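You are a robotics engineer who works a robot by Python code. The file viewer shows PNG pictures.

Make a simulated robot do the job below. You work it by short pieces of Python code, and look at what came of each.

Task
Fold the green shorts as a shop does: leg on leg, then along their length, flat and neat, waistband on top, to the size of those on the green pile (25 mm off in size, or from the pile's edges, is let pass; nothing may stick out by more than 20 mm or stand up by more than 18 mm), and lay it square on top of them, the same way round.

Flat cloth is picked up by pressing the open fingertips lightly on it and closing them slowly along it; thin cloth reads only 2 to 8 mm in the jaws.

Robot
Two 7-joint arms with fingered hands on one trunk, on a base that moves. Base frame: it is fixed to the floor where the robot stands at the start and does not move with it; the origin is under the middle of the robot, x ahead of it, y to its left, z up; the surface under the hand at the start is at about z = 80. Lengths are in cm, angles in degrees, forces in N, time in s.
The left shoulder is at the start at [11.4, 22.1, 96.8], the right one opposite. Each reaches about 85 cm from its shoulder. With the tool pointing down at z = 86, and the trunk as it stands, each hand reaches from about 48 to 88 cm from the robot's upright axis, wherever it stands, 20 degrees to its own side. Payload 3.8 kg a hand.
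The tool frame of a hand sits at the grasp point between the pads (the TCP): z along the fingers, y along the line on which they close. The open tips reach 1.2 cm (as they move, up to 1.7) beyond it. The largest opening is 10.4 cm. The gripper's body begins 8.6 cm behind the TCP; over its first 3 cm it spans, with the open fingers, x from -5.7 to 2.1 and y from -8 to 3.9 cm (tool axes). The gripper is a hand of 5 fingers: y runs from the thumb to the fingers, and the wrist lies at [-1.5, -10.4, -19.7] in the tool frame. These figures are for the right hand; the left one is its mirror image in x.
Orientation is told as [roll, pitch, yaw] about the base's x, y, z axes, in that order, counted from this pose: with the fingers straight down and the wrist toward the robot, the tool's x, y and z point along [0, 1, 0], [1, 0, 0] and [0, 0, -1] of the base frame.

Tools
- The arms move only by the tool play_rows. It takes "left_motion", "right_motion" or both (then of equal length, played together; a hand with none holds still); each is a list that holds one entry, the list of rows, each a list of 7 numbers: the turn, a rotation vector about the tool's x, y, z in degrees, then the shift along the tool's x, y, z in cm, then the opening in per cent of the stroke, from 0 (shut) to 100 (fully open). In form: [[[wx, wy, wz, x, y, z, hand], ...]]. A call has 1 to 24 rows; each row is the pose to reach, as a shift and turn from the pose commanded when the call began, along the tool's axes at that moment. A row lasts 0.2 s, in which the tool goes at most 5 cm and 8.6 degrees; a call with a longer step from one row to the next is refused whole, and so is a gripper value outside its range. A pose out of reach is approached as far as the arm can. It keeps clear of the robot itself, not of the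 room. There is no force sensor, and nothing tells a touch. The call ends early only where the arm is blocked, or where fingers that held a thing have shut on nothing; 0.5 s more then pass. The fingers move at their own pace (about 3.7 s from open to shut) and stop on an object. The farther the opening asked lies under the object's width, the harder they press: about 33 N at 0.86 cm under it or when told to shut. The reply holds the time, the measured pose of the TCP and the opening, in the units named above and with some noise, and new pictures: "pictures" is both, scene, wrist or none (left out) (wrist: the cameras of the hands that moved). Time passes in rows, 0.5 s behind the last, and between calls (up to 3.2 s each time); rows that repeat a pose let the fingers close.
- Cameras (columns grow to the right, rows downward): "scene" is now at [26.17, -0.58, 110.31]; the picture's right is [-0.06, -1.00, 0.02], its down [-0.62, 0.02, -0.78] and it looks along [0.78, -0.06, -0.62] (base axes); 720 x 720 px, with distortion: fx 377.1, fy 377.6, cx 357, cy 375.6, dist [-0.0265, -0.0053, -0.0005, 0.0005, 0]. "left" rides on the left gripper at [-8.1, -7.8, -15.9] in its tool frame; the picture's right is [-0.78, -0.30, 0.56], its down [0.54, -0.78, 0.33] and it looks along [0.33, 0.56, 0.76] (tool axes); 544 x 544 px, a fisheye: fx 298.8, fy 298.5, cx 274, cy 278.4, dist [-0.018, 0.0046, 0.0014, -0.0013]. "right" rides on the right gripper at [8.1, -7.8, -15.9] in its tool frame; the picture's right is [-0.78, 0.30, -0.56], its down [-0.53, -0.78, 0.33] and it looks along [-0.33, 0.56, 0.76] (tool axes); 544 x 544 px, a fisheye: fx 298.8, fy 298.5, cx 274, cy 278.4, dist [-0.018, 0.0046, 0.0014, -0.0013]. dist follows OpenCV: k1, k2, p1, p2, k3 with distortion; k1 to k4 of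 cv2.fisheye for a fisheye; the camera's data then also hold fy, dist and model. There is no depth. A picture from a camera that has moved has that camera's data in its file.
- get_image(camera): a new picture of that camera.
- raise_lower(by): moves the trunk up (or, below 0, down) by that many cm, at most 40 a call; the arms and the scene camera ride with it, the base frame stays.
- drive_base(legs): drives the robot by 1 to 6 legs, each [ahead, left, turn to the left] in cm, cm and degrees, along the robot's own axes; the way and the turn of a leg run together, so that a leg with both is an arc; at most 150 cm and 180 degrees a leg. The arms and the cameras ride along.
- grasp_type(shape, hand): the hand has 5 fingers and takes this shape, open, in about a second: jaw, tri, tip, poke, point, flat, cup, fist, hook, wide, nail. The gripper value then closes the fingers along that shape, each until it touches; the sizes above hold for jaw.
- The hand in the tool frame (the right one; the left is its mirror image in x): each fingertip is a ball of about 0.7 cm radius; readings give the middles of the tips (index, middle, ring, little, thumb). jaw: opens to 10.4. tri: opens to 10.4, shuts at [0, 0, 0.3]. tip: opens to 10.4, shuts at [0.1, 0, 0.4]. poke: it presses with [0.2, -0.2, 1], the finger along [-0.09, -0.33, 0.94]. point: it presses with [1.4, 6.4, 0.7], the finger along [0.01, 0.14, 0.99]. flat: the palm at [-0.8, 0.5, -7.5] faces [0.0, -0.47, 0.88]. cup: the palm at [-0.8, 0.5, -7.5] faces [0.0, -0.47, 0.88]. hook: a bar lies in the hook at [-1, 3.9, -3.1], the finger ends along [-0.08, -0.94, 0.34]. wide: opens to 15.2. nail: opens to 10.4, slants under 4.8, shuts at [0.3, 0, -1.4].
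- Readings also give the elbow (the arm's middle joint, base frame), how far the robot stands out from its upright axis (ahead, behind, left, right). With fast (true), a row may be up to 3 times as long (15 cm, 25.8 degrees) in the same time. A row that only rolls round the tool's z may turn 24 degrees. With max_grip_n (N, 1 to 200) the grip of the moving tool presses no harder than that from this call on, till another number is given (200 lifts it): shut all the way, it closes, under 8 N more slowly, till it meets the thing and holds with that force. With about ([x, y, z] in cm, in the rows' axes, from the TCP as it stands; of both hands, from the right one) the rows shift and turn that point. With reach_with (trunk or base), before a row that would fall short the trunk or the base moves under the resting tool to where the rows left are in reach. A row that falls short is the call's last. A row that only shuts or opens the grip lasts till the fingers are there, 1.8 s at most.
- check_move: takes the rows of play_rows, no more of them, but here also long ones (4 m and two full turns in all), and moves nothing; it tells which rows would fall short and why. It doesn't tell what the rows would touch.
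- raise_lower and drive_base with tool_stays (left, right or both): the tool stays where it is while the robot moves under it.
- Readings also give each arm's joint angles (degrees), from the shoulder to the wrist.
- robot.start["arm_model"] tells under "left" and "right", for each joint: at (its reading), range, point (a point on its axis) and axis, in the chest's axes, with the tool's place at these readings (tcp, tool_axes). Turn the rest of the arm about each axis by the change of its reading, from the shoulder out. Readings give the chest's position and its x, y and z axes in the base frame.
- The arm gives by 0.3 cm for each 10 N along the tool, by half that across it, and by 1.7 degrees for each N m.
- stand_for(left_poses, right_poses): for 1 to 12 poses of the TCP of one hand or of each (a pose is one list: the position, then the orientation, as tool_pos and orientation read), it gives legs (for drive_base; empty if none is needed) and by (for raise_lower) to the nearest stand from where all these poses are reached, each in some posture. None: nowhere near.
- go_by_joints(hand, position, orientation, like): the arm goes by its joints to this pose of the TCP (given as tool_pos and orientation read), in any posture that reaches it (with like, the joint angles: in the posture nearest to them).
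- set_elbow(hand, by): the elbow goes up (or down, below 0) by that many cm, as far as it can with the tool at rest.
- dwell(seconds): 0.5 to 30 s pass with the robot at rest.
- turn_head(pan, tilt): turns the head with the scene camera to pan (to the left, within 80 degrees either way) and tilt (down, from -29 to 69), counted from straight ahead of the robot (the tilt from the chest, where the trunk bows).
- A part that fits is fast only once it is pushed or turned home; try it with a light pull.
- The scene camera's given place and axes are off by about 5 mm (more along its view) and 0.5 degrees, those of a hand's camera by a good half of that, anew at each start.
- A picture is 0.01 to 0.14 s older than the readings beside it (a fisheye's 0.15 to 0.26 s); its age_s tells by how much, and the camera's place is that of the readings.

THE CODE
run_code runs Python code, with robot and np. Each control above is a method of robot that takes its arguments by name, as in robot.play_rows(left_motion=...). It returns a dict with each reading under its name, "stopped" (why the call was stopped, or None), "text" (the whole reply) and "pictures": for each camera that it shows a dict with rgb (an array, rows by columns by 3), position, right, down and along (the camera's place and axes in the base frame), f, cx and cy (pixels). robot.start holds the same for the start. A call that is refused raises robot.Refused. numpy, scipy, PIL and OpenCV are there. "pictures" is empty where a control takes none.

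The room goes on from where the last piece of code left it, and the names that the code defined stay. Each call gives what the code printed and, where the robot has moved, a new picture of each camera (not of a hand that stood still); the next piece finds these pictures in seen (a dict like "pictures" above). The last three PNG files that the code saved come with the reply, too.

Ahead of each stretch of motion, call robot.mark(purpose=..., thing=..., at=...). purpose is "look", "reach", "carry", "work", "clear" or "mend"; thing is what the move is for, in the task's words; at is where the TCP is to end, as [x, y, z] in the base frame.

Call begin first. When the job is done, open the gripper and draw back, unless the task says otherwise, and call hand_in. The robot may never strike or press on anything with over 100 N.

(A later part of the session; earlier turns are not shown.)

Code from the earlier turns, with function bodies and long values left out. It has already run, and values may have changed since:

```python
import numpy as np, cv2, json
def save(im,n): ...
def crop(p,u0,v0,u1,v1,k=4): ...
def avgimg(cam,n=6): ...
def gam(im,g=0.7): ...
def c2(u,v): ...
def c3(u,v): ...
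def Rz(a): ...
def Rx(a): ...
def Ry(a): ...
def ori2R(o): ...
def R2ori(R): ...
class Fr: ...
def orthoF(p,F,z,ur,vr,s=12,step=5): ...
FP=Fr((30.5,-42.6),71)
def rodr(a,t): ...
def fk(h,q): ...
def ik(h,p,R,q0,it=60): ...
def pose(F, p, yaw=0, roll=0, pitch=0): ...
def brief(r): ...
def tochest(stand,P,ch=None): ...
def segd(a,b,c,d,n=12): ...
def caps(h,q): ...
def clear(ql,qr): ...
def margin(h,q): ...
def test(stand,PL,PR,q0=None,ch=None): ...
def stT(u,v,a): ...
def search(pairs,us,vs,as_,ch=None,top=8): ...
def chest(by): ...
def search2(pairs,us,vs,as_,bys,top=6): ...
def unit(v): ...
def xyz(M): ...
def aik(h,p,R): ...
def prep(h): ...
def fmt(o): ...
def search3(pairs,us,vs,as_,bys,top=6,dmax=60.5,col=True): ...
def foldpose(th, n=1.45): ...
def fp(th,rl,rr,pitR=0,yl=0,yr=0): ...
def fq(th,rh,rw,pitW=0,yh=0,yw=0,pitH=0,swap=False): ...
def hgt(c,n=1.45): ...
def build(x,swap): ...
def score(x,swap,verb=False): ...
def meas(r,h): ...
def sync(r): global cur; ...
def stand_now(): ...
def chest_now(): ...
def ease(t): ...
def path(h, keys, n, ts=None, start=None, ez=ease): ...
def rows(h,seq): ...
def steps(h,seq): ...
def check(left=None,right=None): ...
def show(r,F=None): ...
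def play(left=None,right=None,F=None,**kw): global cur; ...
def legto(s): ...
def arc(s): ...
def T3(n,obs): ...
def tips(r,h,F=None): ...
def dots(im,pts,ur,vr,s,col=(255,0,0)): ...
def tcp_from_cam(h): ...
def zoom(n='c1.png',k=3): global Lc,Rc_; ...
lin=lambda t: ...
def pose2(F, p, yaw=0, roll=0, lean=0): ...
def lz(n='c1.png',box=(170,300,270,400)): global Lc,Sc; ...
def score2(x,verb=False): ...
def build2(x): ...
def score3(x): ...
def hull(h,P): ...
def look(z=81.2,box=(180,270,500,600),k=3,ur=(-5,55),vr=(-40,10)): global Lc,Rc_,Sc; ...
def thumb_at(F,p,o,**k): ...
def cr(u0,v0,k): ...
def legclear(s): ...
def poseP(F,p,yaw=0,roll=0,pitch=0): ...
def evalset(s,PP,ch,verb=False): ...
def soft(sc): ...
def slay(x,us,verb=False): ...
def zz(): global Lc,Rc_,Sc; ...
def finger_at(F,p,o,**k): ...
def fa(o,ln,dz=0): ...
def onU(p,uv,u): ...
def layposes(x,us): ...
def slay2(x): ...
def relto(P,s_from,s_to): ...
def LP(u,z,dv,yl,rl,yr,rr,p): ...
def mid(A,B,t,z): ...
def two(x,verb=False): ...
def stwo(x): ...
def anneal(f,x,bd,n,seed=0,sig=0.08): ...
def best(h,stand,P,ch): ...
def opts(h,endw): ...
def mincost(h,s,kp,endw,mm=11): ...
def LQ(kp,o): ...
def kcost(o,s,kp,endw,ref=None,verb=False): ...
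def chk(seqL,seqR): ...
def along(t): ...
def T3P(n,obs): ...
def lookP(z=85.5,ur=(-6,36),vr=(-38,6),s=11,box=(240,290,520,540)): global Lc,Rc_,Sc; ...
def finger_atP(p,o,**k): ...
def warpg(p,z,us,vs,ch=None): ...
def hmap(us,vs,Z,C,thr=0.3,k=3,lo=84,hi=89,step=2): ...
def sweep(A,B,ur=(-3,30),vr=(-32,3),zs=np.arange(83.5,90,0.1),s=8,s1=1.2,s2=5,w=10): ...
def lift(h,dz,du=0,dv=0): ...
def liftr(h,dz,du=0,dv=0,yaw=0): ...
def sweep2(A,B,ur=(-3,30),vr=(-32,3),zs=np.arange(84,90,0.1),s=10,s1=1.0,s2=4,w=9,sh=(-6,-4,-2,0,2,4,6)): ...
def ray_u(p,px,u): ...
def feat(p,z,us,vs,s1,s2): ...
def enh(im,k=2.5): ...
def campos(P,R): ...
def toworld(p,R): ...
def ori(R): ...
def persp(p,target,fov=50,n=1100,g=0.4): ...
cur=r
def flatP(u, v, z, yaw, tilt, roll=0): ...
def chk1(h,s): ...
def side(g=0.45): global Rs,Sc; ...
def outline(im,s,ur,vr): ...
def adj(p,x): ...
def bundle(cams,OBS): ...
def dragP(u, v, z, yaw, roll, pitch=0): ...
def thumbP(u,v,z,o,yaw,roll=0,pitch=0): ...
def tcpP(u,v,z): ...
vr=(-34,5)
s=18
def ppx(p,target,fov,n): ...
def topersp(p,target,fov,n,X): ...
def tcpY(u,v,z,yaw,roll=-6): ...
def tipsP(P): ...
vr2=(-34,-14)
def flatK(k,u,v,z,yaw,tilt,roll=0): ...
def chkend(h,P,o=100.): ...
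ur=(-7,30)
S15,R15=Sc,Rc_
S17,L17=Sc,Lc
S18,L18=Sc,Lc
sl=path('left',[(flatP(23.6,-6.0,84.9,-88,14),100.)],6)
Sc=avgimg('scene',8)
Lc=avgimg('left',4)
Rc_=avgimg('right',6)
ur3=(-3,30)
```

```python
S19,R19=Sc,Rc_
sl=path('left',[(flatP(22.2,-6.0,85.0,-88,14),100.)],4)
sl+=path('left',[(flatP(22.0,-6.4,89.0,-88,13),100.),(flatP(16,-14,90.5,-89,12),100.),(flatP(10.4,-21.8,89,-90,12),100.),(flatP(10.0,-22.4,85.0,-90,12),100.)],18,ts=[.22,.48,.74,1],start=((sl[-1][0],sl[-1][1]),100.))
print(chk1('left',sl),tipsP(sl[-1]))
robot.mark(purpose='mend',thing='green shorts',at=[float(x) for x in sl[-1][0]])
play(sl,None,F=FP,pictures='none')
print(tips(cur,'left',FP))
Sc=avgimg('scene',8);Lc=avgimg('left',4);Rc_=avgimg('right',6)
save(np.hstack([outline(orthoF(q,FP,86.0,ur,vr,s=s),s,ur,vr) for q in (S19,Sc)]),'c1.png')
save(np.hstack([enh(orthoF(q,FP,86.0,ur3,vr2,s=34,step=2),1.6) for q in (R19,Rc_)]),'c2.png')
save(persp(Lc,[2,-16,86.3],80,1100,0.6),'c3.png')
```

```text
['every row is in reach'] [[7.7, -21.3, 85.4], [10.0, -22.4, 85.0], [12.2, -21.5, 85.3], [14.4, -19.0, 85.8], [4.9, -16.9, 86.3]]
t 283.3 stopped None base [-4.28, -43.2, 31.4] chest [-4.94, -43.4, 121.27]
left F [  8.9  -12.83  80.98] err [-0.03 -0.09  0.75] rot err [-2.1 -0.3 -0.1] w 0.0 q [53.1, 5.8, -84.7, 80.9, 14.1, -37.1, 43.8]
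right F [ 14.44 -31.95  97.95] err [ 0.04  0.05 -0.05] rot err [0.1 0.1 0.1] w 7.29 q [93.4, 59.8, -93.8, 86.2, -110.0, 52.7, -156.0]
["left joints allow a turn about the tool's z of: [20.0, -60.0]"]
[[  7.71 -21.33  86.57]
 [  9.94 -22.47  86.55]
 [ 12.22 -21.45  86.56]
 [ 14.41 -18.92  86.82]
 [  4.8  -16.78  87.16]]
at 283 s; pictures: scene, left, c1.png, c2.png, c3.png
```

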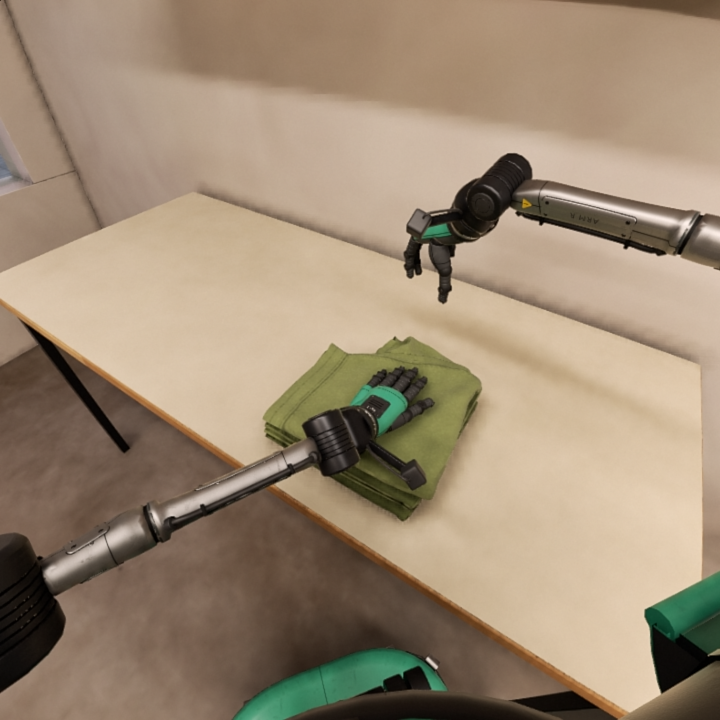

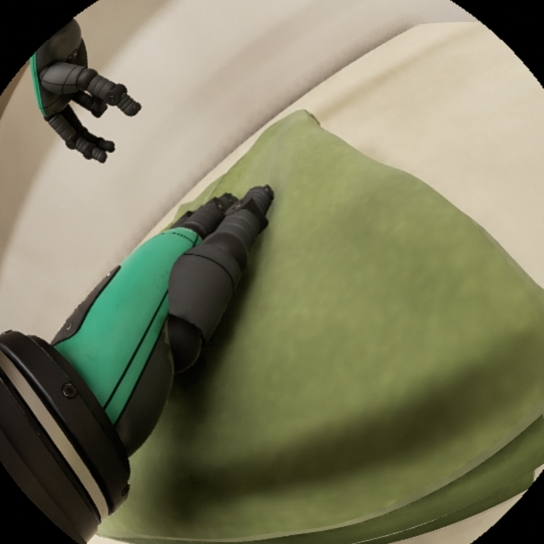

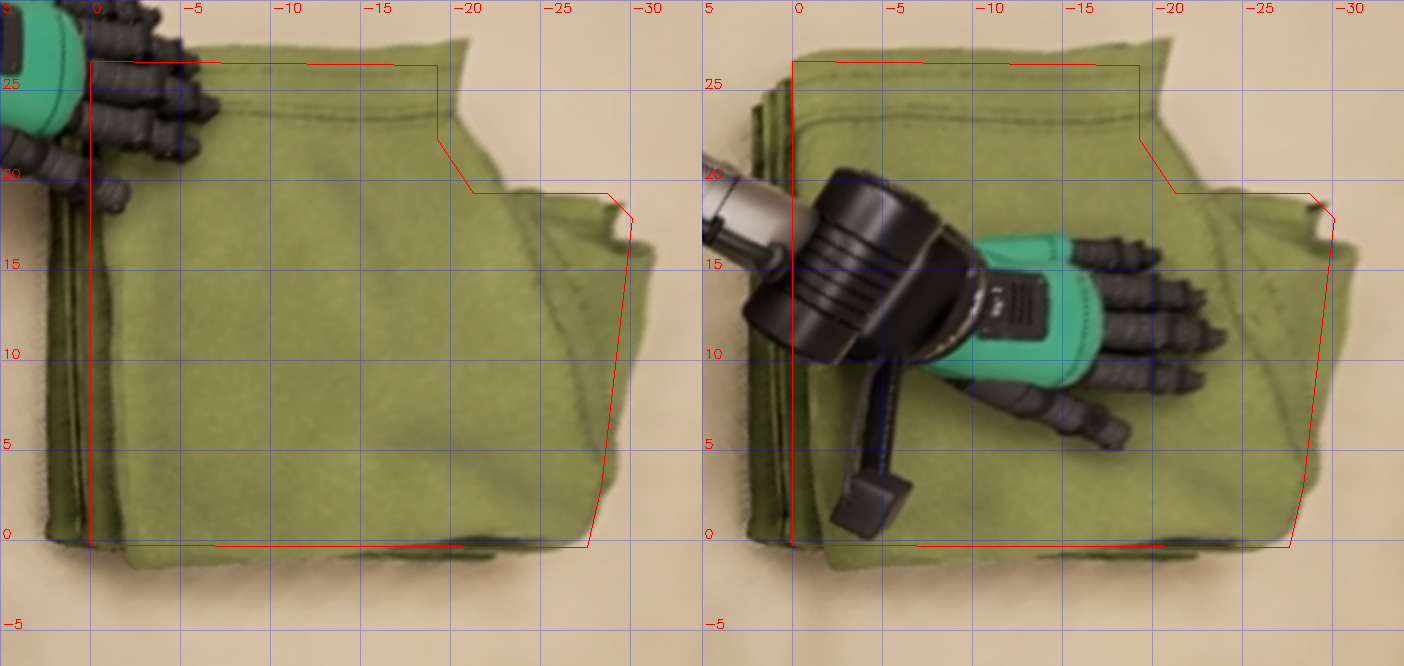

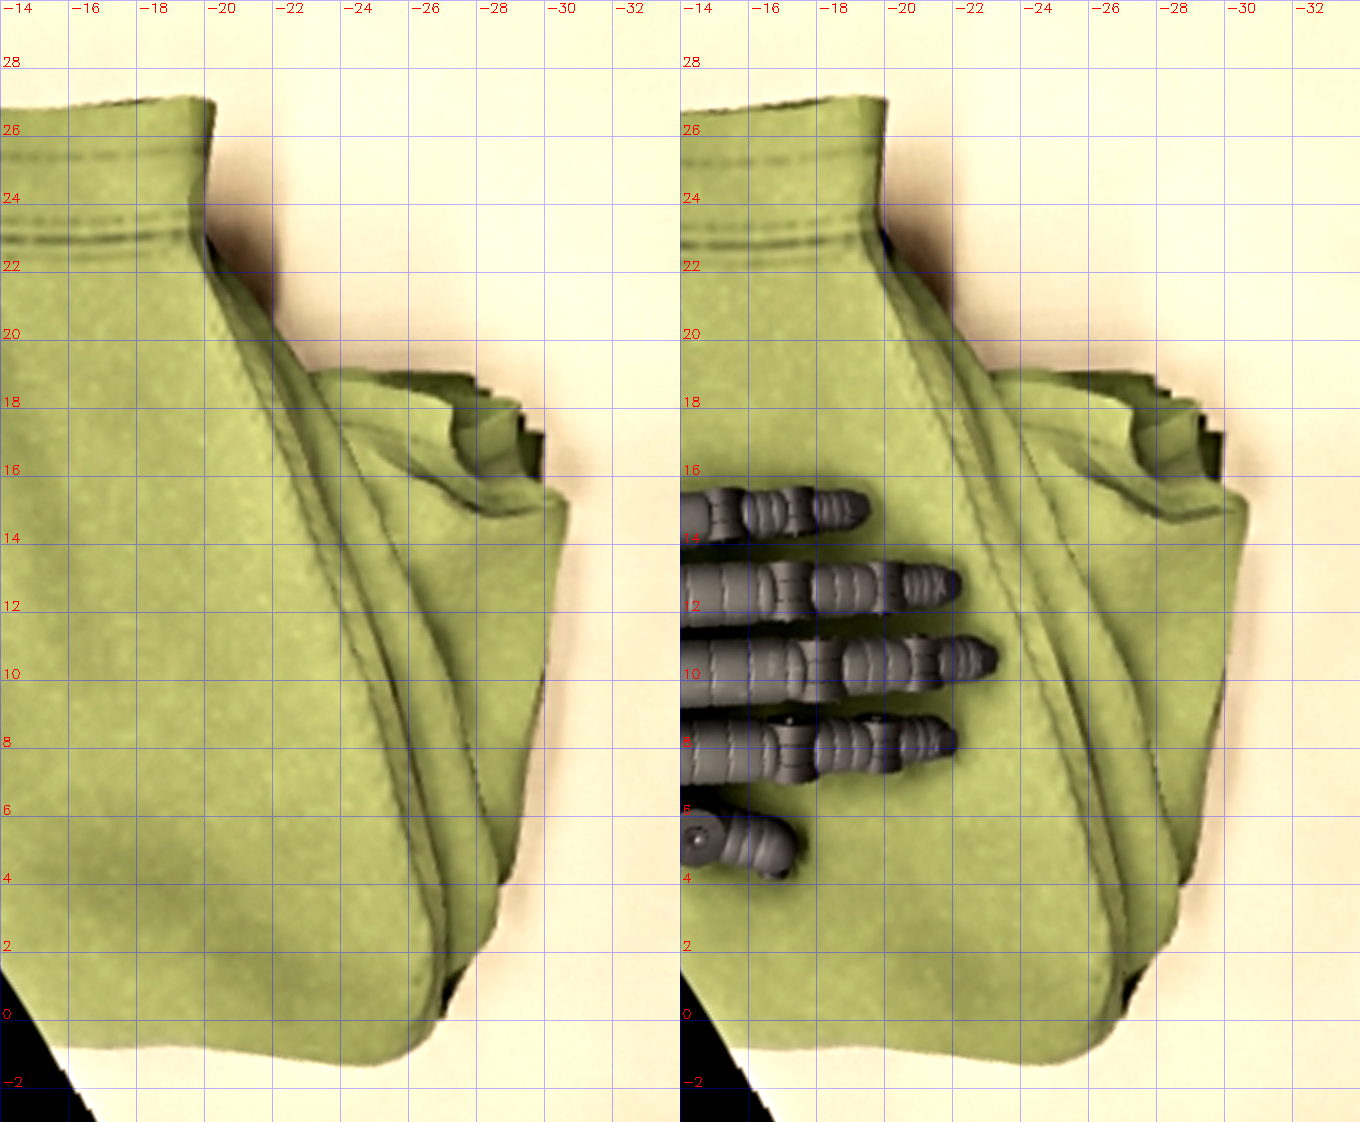

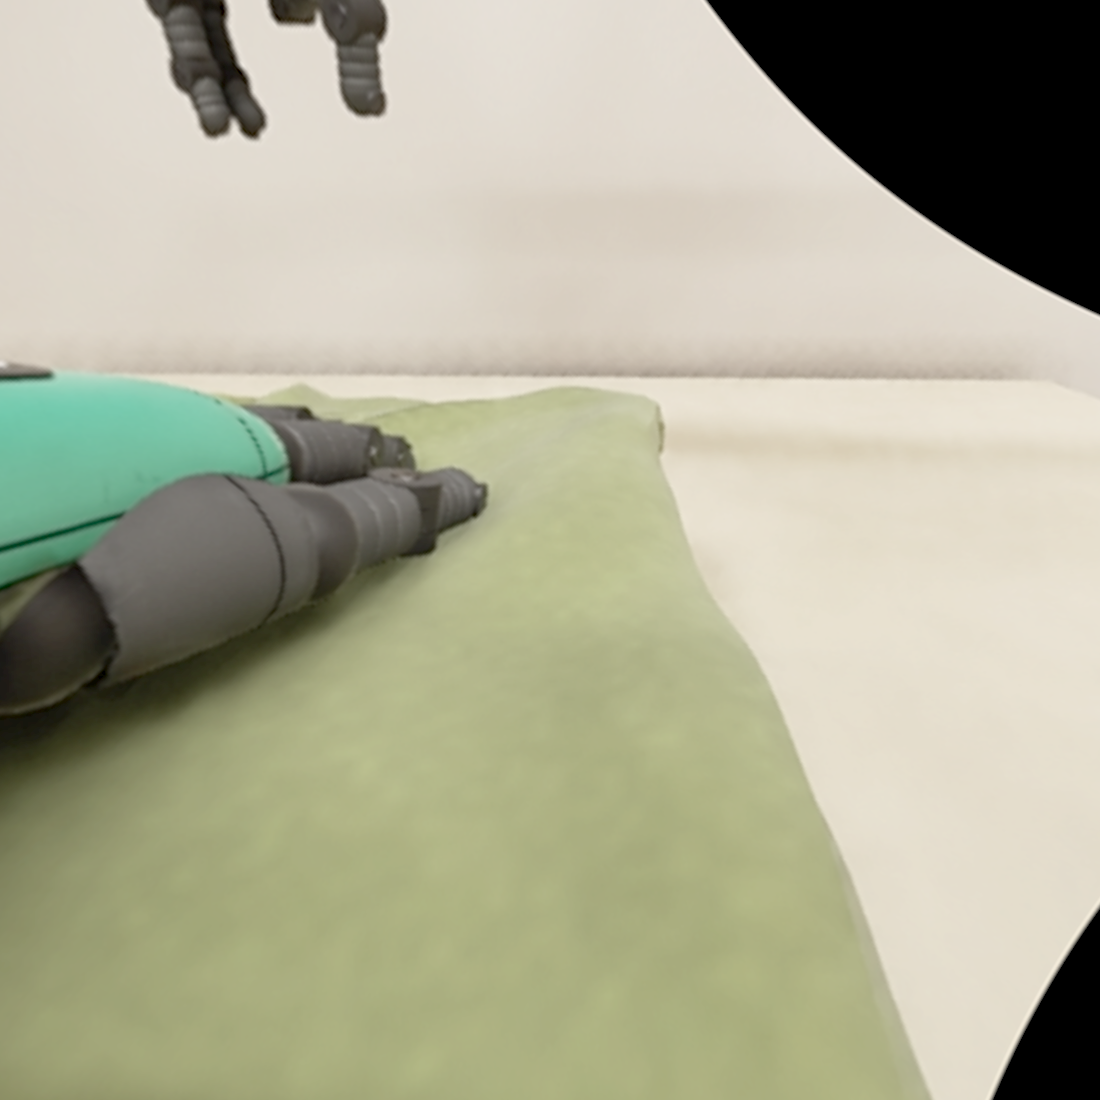

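```python
S20,R20=Sc,Rc_
sl=path('left',[(flatP(8.3,-22.4,85.0,-90,12),100.)],7)
robot.mark(purpose='mend',thing='green shorts',at=[float(x) for x in sl[-1][0]])
play(sl,None,F=FP,pictures='none')
print(tips(cur,'left',FP))
Sc=avgimg('scene',8);Lc=avgimg('left',4);Rc_=avgimg('right',6)
save(np.hstack([outline(orthoF(q,FP,86.0,ur,vr,s=s),s,ur,vr) for q in (S20,Sc)]),'c1.png')
save(np.hstack([enh(orthoF(q,FP,86.0,ur3,vr2,s=34,step=2),1.6) for q in (R20,Rc_)]),'c2.png')
save(persp(Lc,[2,-16,86.3],80,1100,0.6),'c3.png')
```

```text
t 285.2 stopped None base [-4.27, -43.2, 31.4] chest [-4.92, -43.33, 121.27]
left F [  7.61 -12.99  81.19] err [ 0.38 -0.25  0.96] rot err [-2.7  0.1  1. ] w 0.0 q [51.3, 4.6, -84.0, 81.5, 10.5, -38.9, 46.1]
right F [ 14.53 -31.97  97.96] err [ 0.13  0.03 -0.04] rot err [0.1 0.2 0.1] w 7.29 q [93.4, 59.8, -93.8, 86.2, -110.0, 52.7, -156.0]
["left joints allow a turn about the tool's z of: [20.0, -50.0]"]
[[  6.61 -21.35  86.4 ]
 [  8.85 -22.46  86.62]
 [ 11.01 -21.44  86.58]
 [ 13.27 -18.91  87.06]
 [  3.63 -16.95  87.43]]
at 286 s; pictures: scene, left, c1.png, c2.png, c3.png
```

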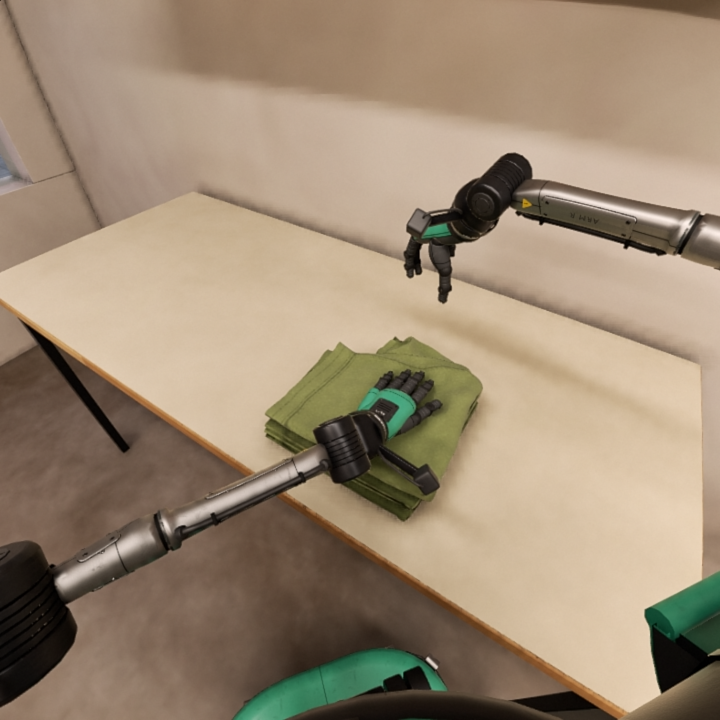

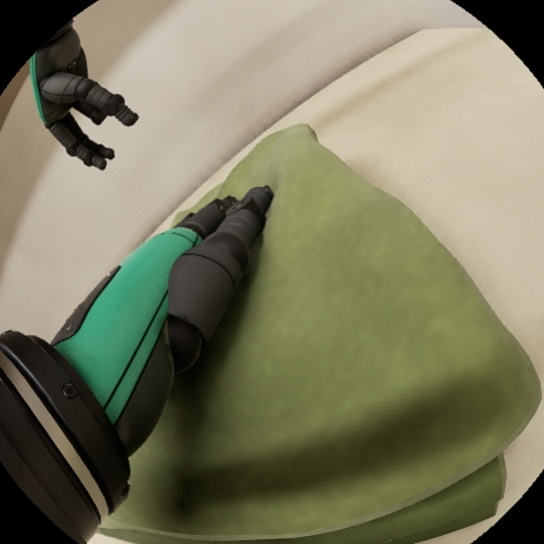

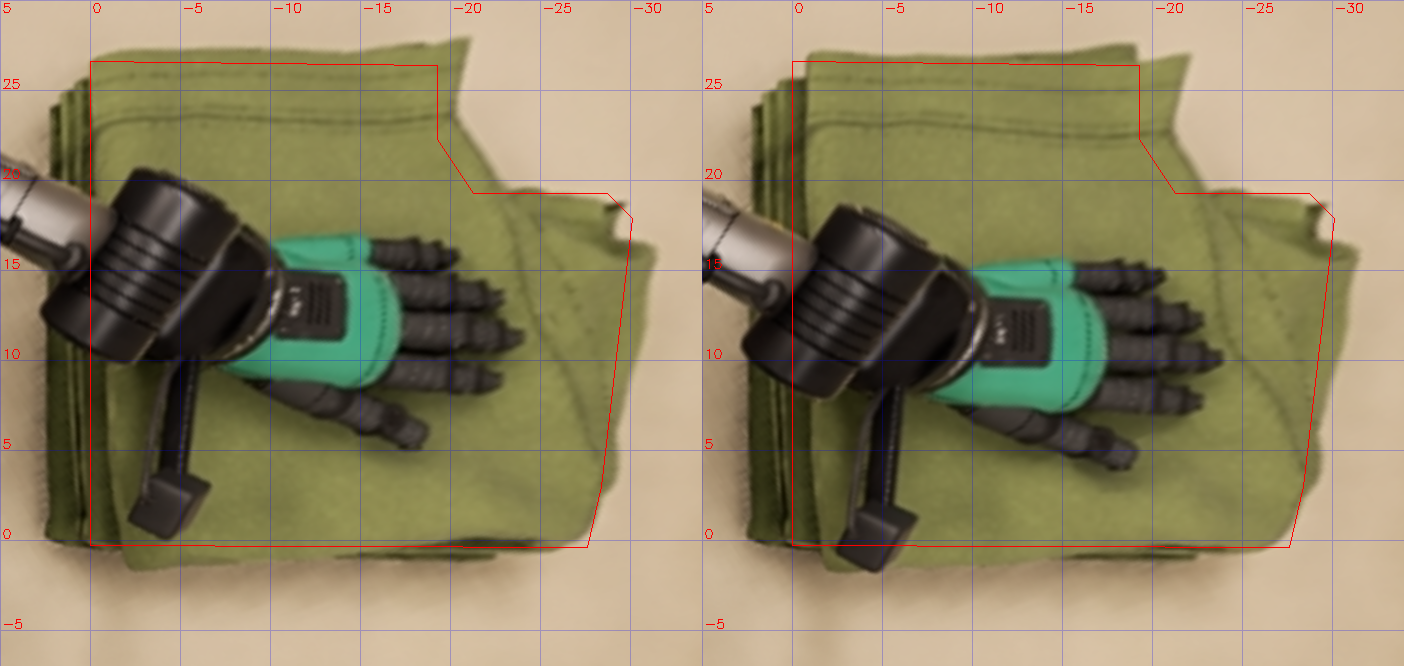

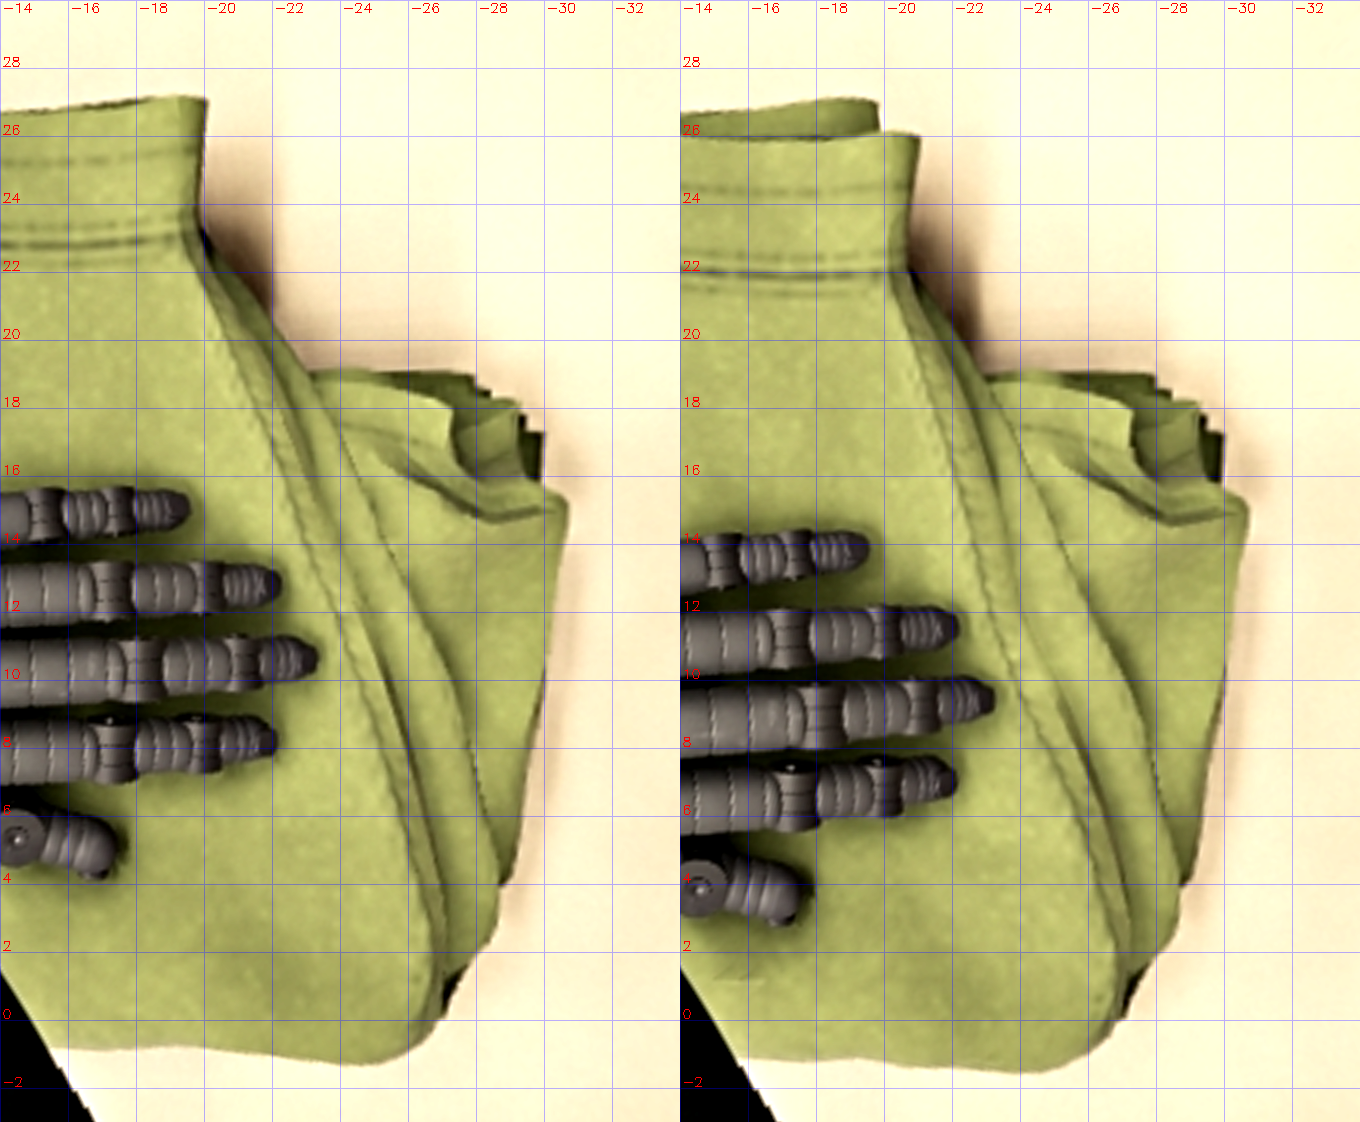

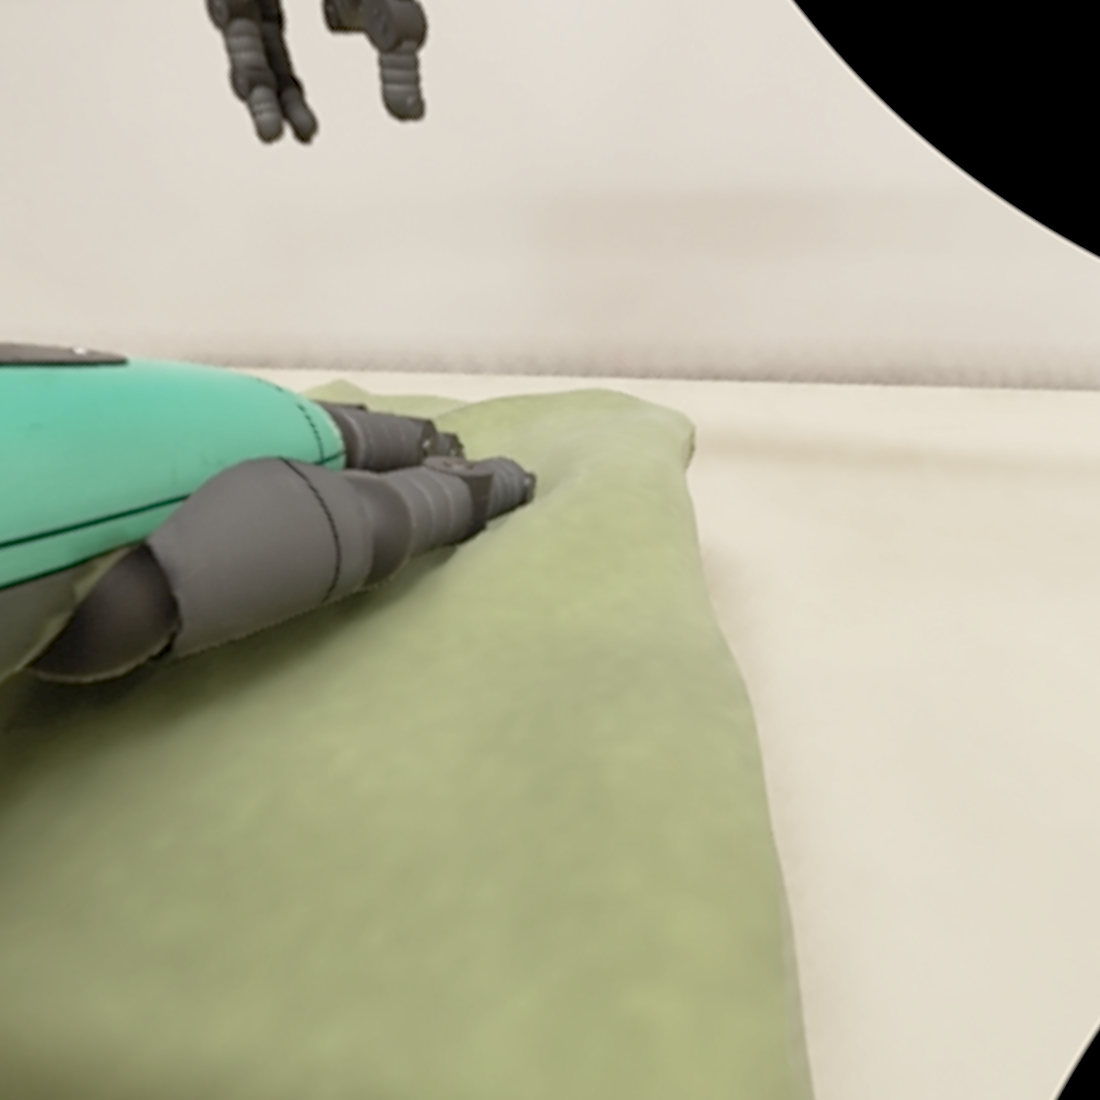

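```python
S21,R21=Sc,Rc_
P=flatP(11.5,-25.2,85.4,-88,38,-13)
print(tipsP(P))
sl=path('left',[(flatP(9.0,-22.4,86.4,-90,12),100.),(flatP(9.8,-23.2,89.3,-90,20,-4),100.),(flatP(11.4,-25.1,88.6,-88,36,-12),100.),(P,100.)],16,ts=[.18,.42,.74,1])
print(chk1('left',sl),FP.l(P[0]+P[1]@[1.5,-10.4,-19.7]).round(1),FP.l(P[0]+P[1]@[-8.1,-7.8,-15.9]).round(1),FP.l(np.array(Rc_['position'])))
print(cur['left_elbow'],cur['right_elbow'])
```

```text
[[9.4, -24.5, 86.7], [11.5, -25.2, 85.4], [13.7, -24.4, 85.6], [16.1, -22.1, 86.6], [7.0, -21.2, 90.1]]
['every row is in reach'] [ 15.3  -7.4 106. ] [  5.2 -10.  104. ] [ 13.00833674 -19.68750302 112.95      ]
[5.9, -11.8, 101.11] [37.19, -71.61, 120.41]
at 287 s; pictures: scene
```

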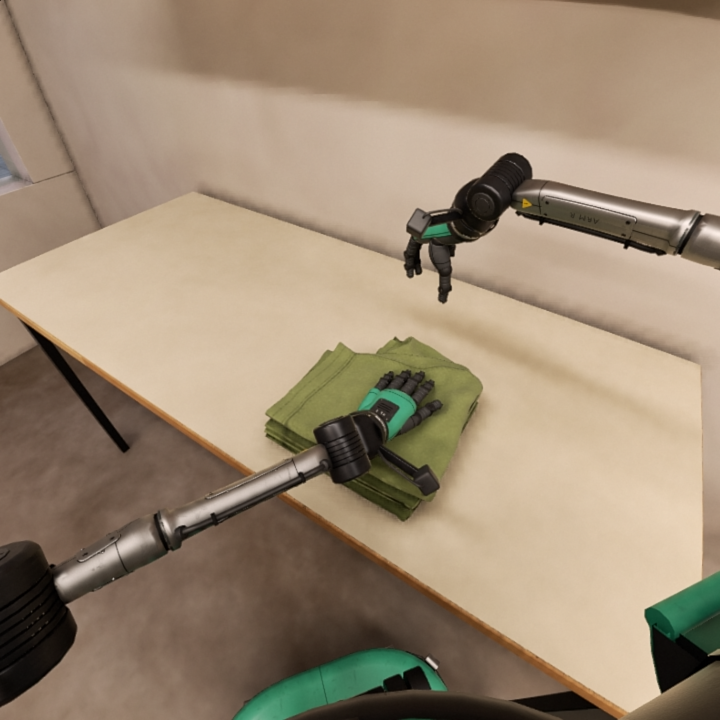

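```python
robot.mark(purpose='mend',thing='green shorts',at=[float(x) for x in sl[-1][0]])
play(sl,None,F=FP,pictures='none')
print(tips(cur,'left',FP))
Sc=avgimg('scene',8);Lc=avgimg('left',4);Rc_=avgimg('right',6)
save(np.hstack([outline(orthoF(q,FP,86.0,ur,vr,s=s),s,ur,vr) for q in (S21,Sc)]),'c1.png')
save(np.hstack([enh(orthoF(q,FP,86.0,ur3,vr2,s=34,step=2),1.6) for q in (R21,Rc_)]),'c2.png')
save(persp(Lc,[6,-22,86.3],60,1100,0.6),'c3.png')
```

```text
t 290.6 stopped None base [-4.27, -43.2, 31.4] chest [-4.85, -43.42, 121.31]
left F [  9.6  -14.67  86.03] err [-0.05 -0.14  0.39] rot err [-1.1 -0.1 -0.1] w 0.0 q [72.2, -8.8, -84.6, 55.6, 69.8, -54.4, 20.2]
right F [ 14.47 -32.04  97.92] err [ 0.07 -0.04 -0.08] rot err [0.2 0.1 0.1] w 7.29 q [93.4, 59.8, -93.8, 86.1, -110.0, 52.7, -156.0]
["left joints allow a turn about the tool's z of: [30.0, -50.0]"]
[[  9.21 -24.05  86.74]
 [ 11.4  -25.6   86.17]
 [ 13.58 -24.6   86.33]
 [ 16.08 -22.31  87.14]
 [  6.9  -21.23  90.53]]
at 291 s; pictures: scene, left, c1.png, c2.png, c3.png
```

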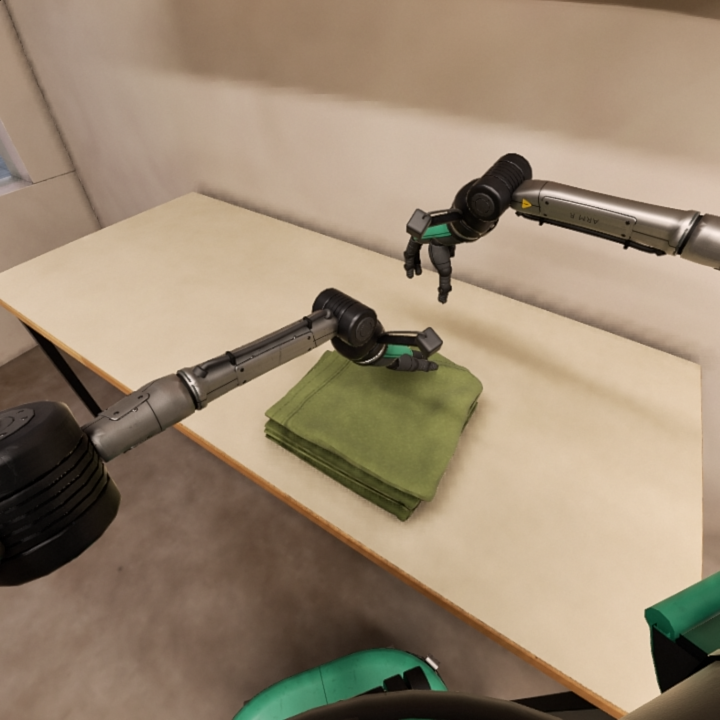

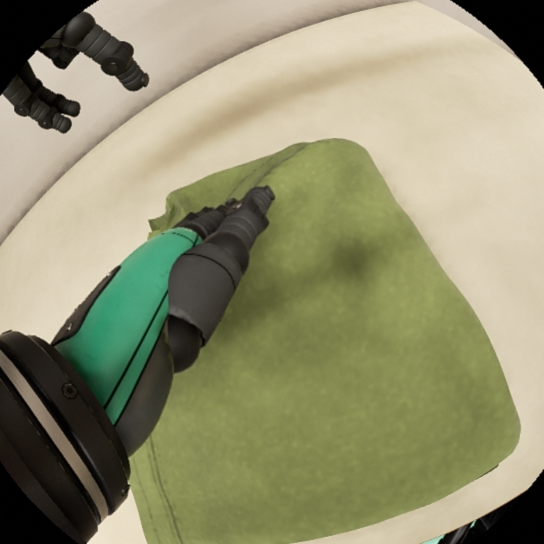

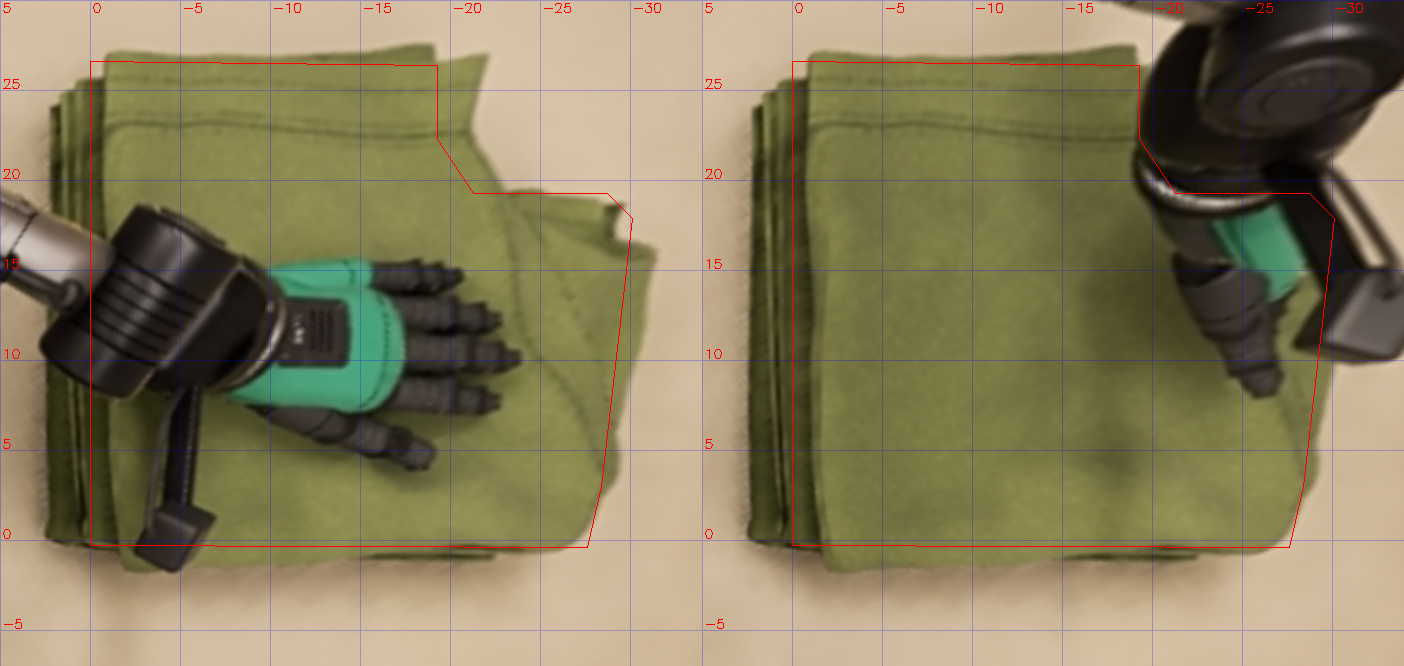

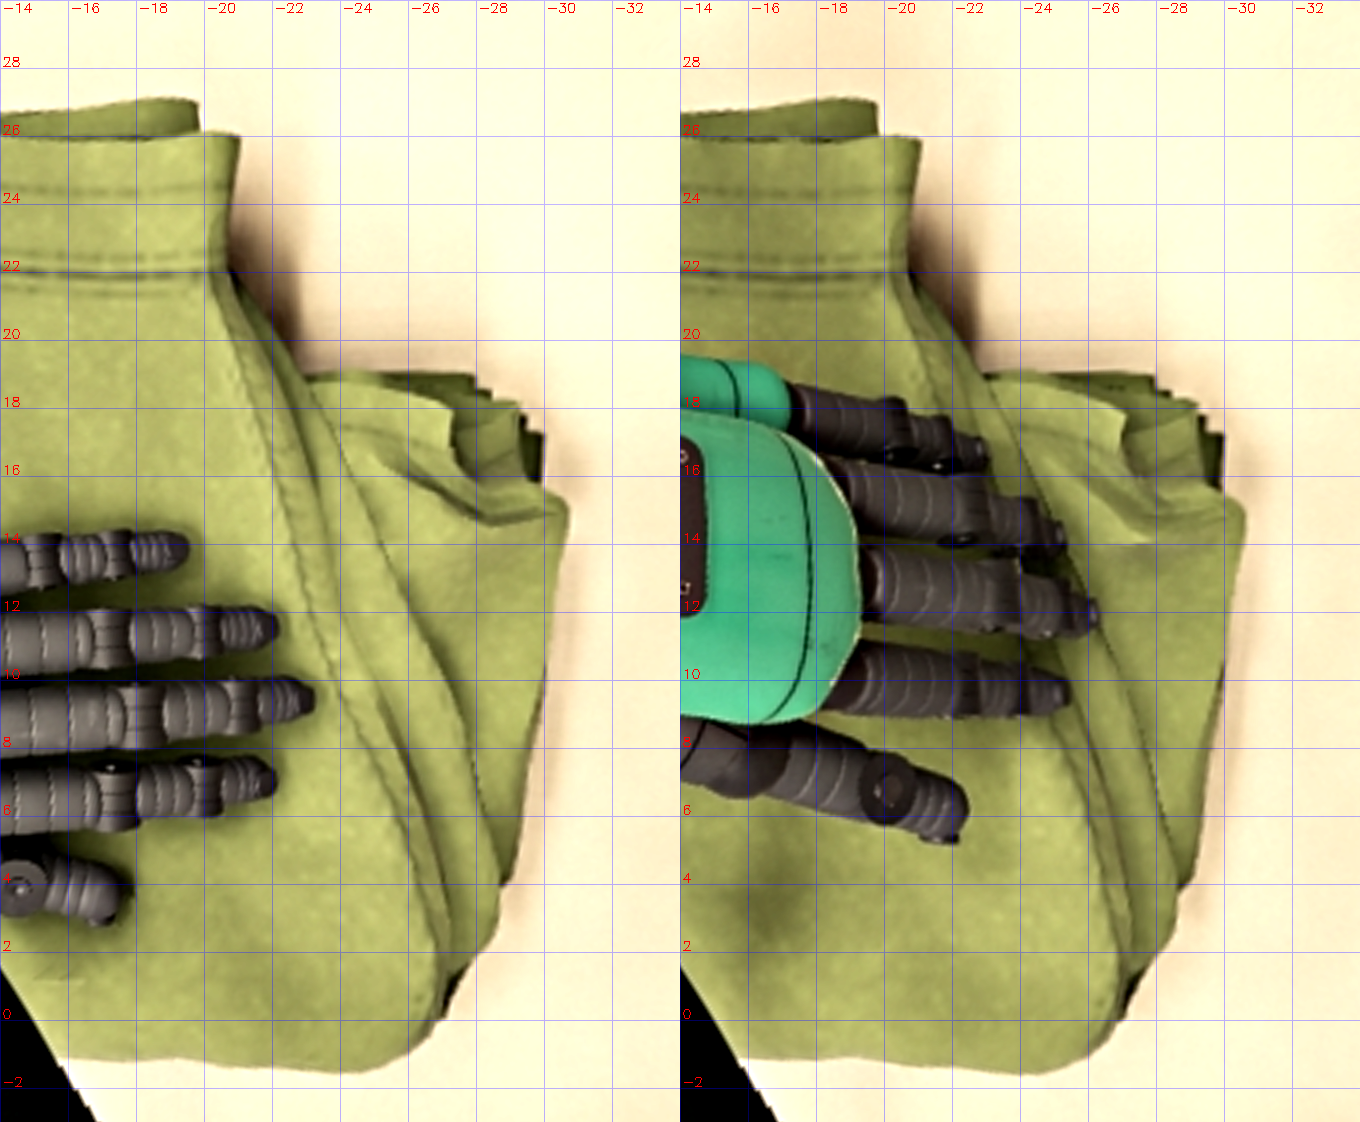

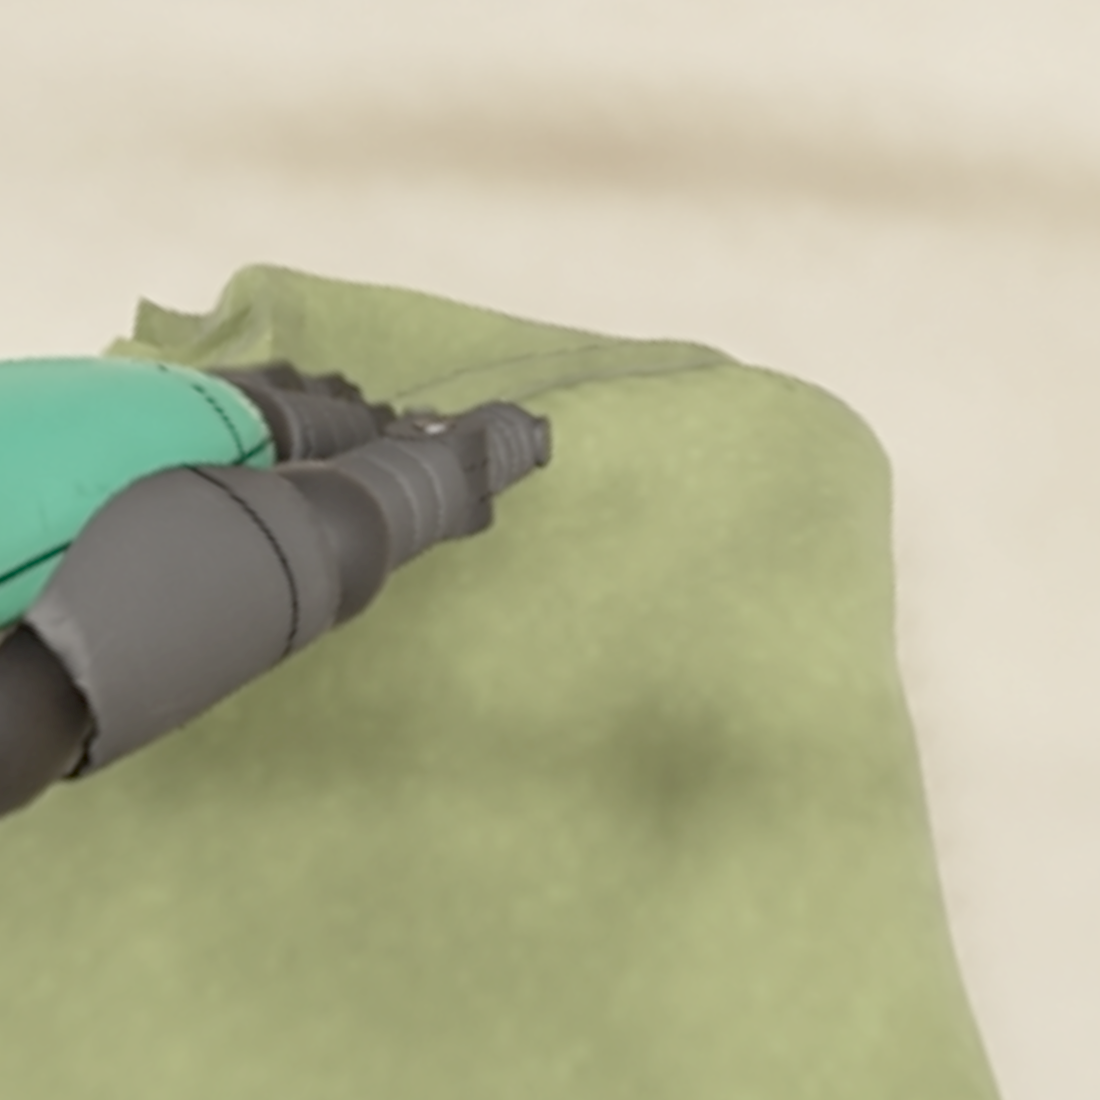

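```python
S22,R22=Sc,Rc_
sl=path('left',[(flatP(10.1,-25.1,85.3,-88,38,-13),100.)],7)
robot.mark(purpose='mend',thing='green shorts',at=[float(x) for x in sl[-1][0]])
play(sl,None,F=FP,pictures='none')
print(tips(cur,'left',FP))
Sc=avgimg('scene',8);Lc=avgimg('left',4);Rc_=avgimg('right',6)
save(np.hstack([outline(orthoF(q,FP,86.0,ur,vr,s=s),s,ur,vr) for q in (S22,Sc)]),'c1.png')
save(np.hstack([enh(orthoF(q,FP,86.0,ur3,vr2,s=34,step=2),1.6) for q in (R22,Rc_)]),'c2.png')
save(persp(Lc,[6,-22,86.3],60,1100,0.6),'c3.png')
```

```text
t 293.1 stopped None base [-4.27, -43.2, 31.4] chest [-4.85, -43.37, 121.31]
left F [  8.58 -14.77  86.03] err [ 0.32 -0.34  0.49] rot err [-1.8 -0.4  1. ] w 0.0 q [72.0, -8.8, -85.4, 57.8, 67.2, -53.8, 24.3]
right F [ 14.51 -32.02  97.93] err [ 0.11 -0.02 -0.07] rot err [0.1 0.2 0.1] w 7.29 q [93.4, 59.8, -93.8, 86.2, -110.0, 52.7, -156.0]
["left joints allow a turn about the tool's z of: [40.0, -40.0]"]
[[  8.46 -24.75  87.38]
 [ 10.61 -25.45  86.06]
 [ 12.89 -24.49  86.23]
 [ 15.19 -22.27  87.26]
 [  5.98 -21.32  90.6 ]]
at 293 s; pictures: scene, left, c1.png, c2.png, c3.png
```

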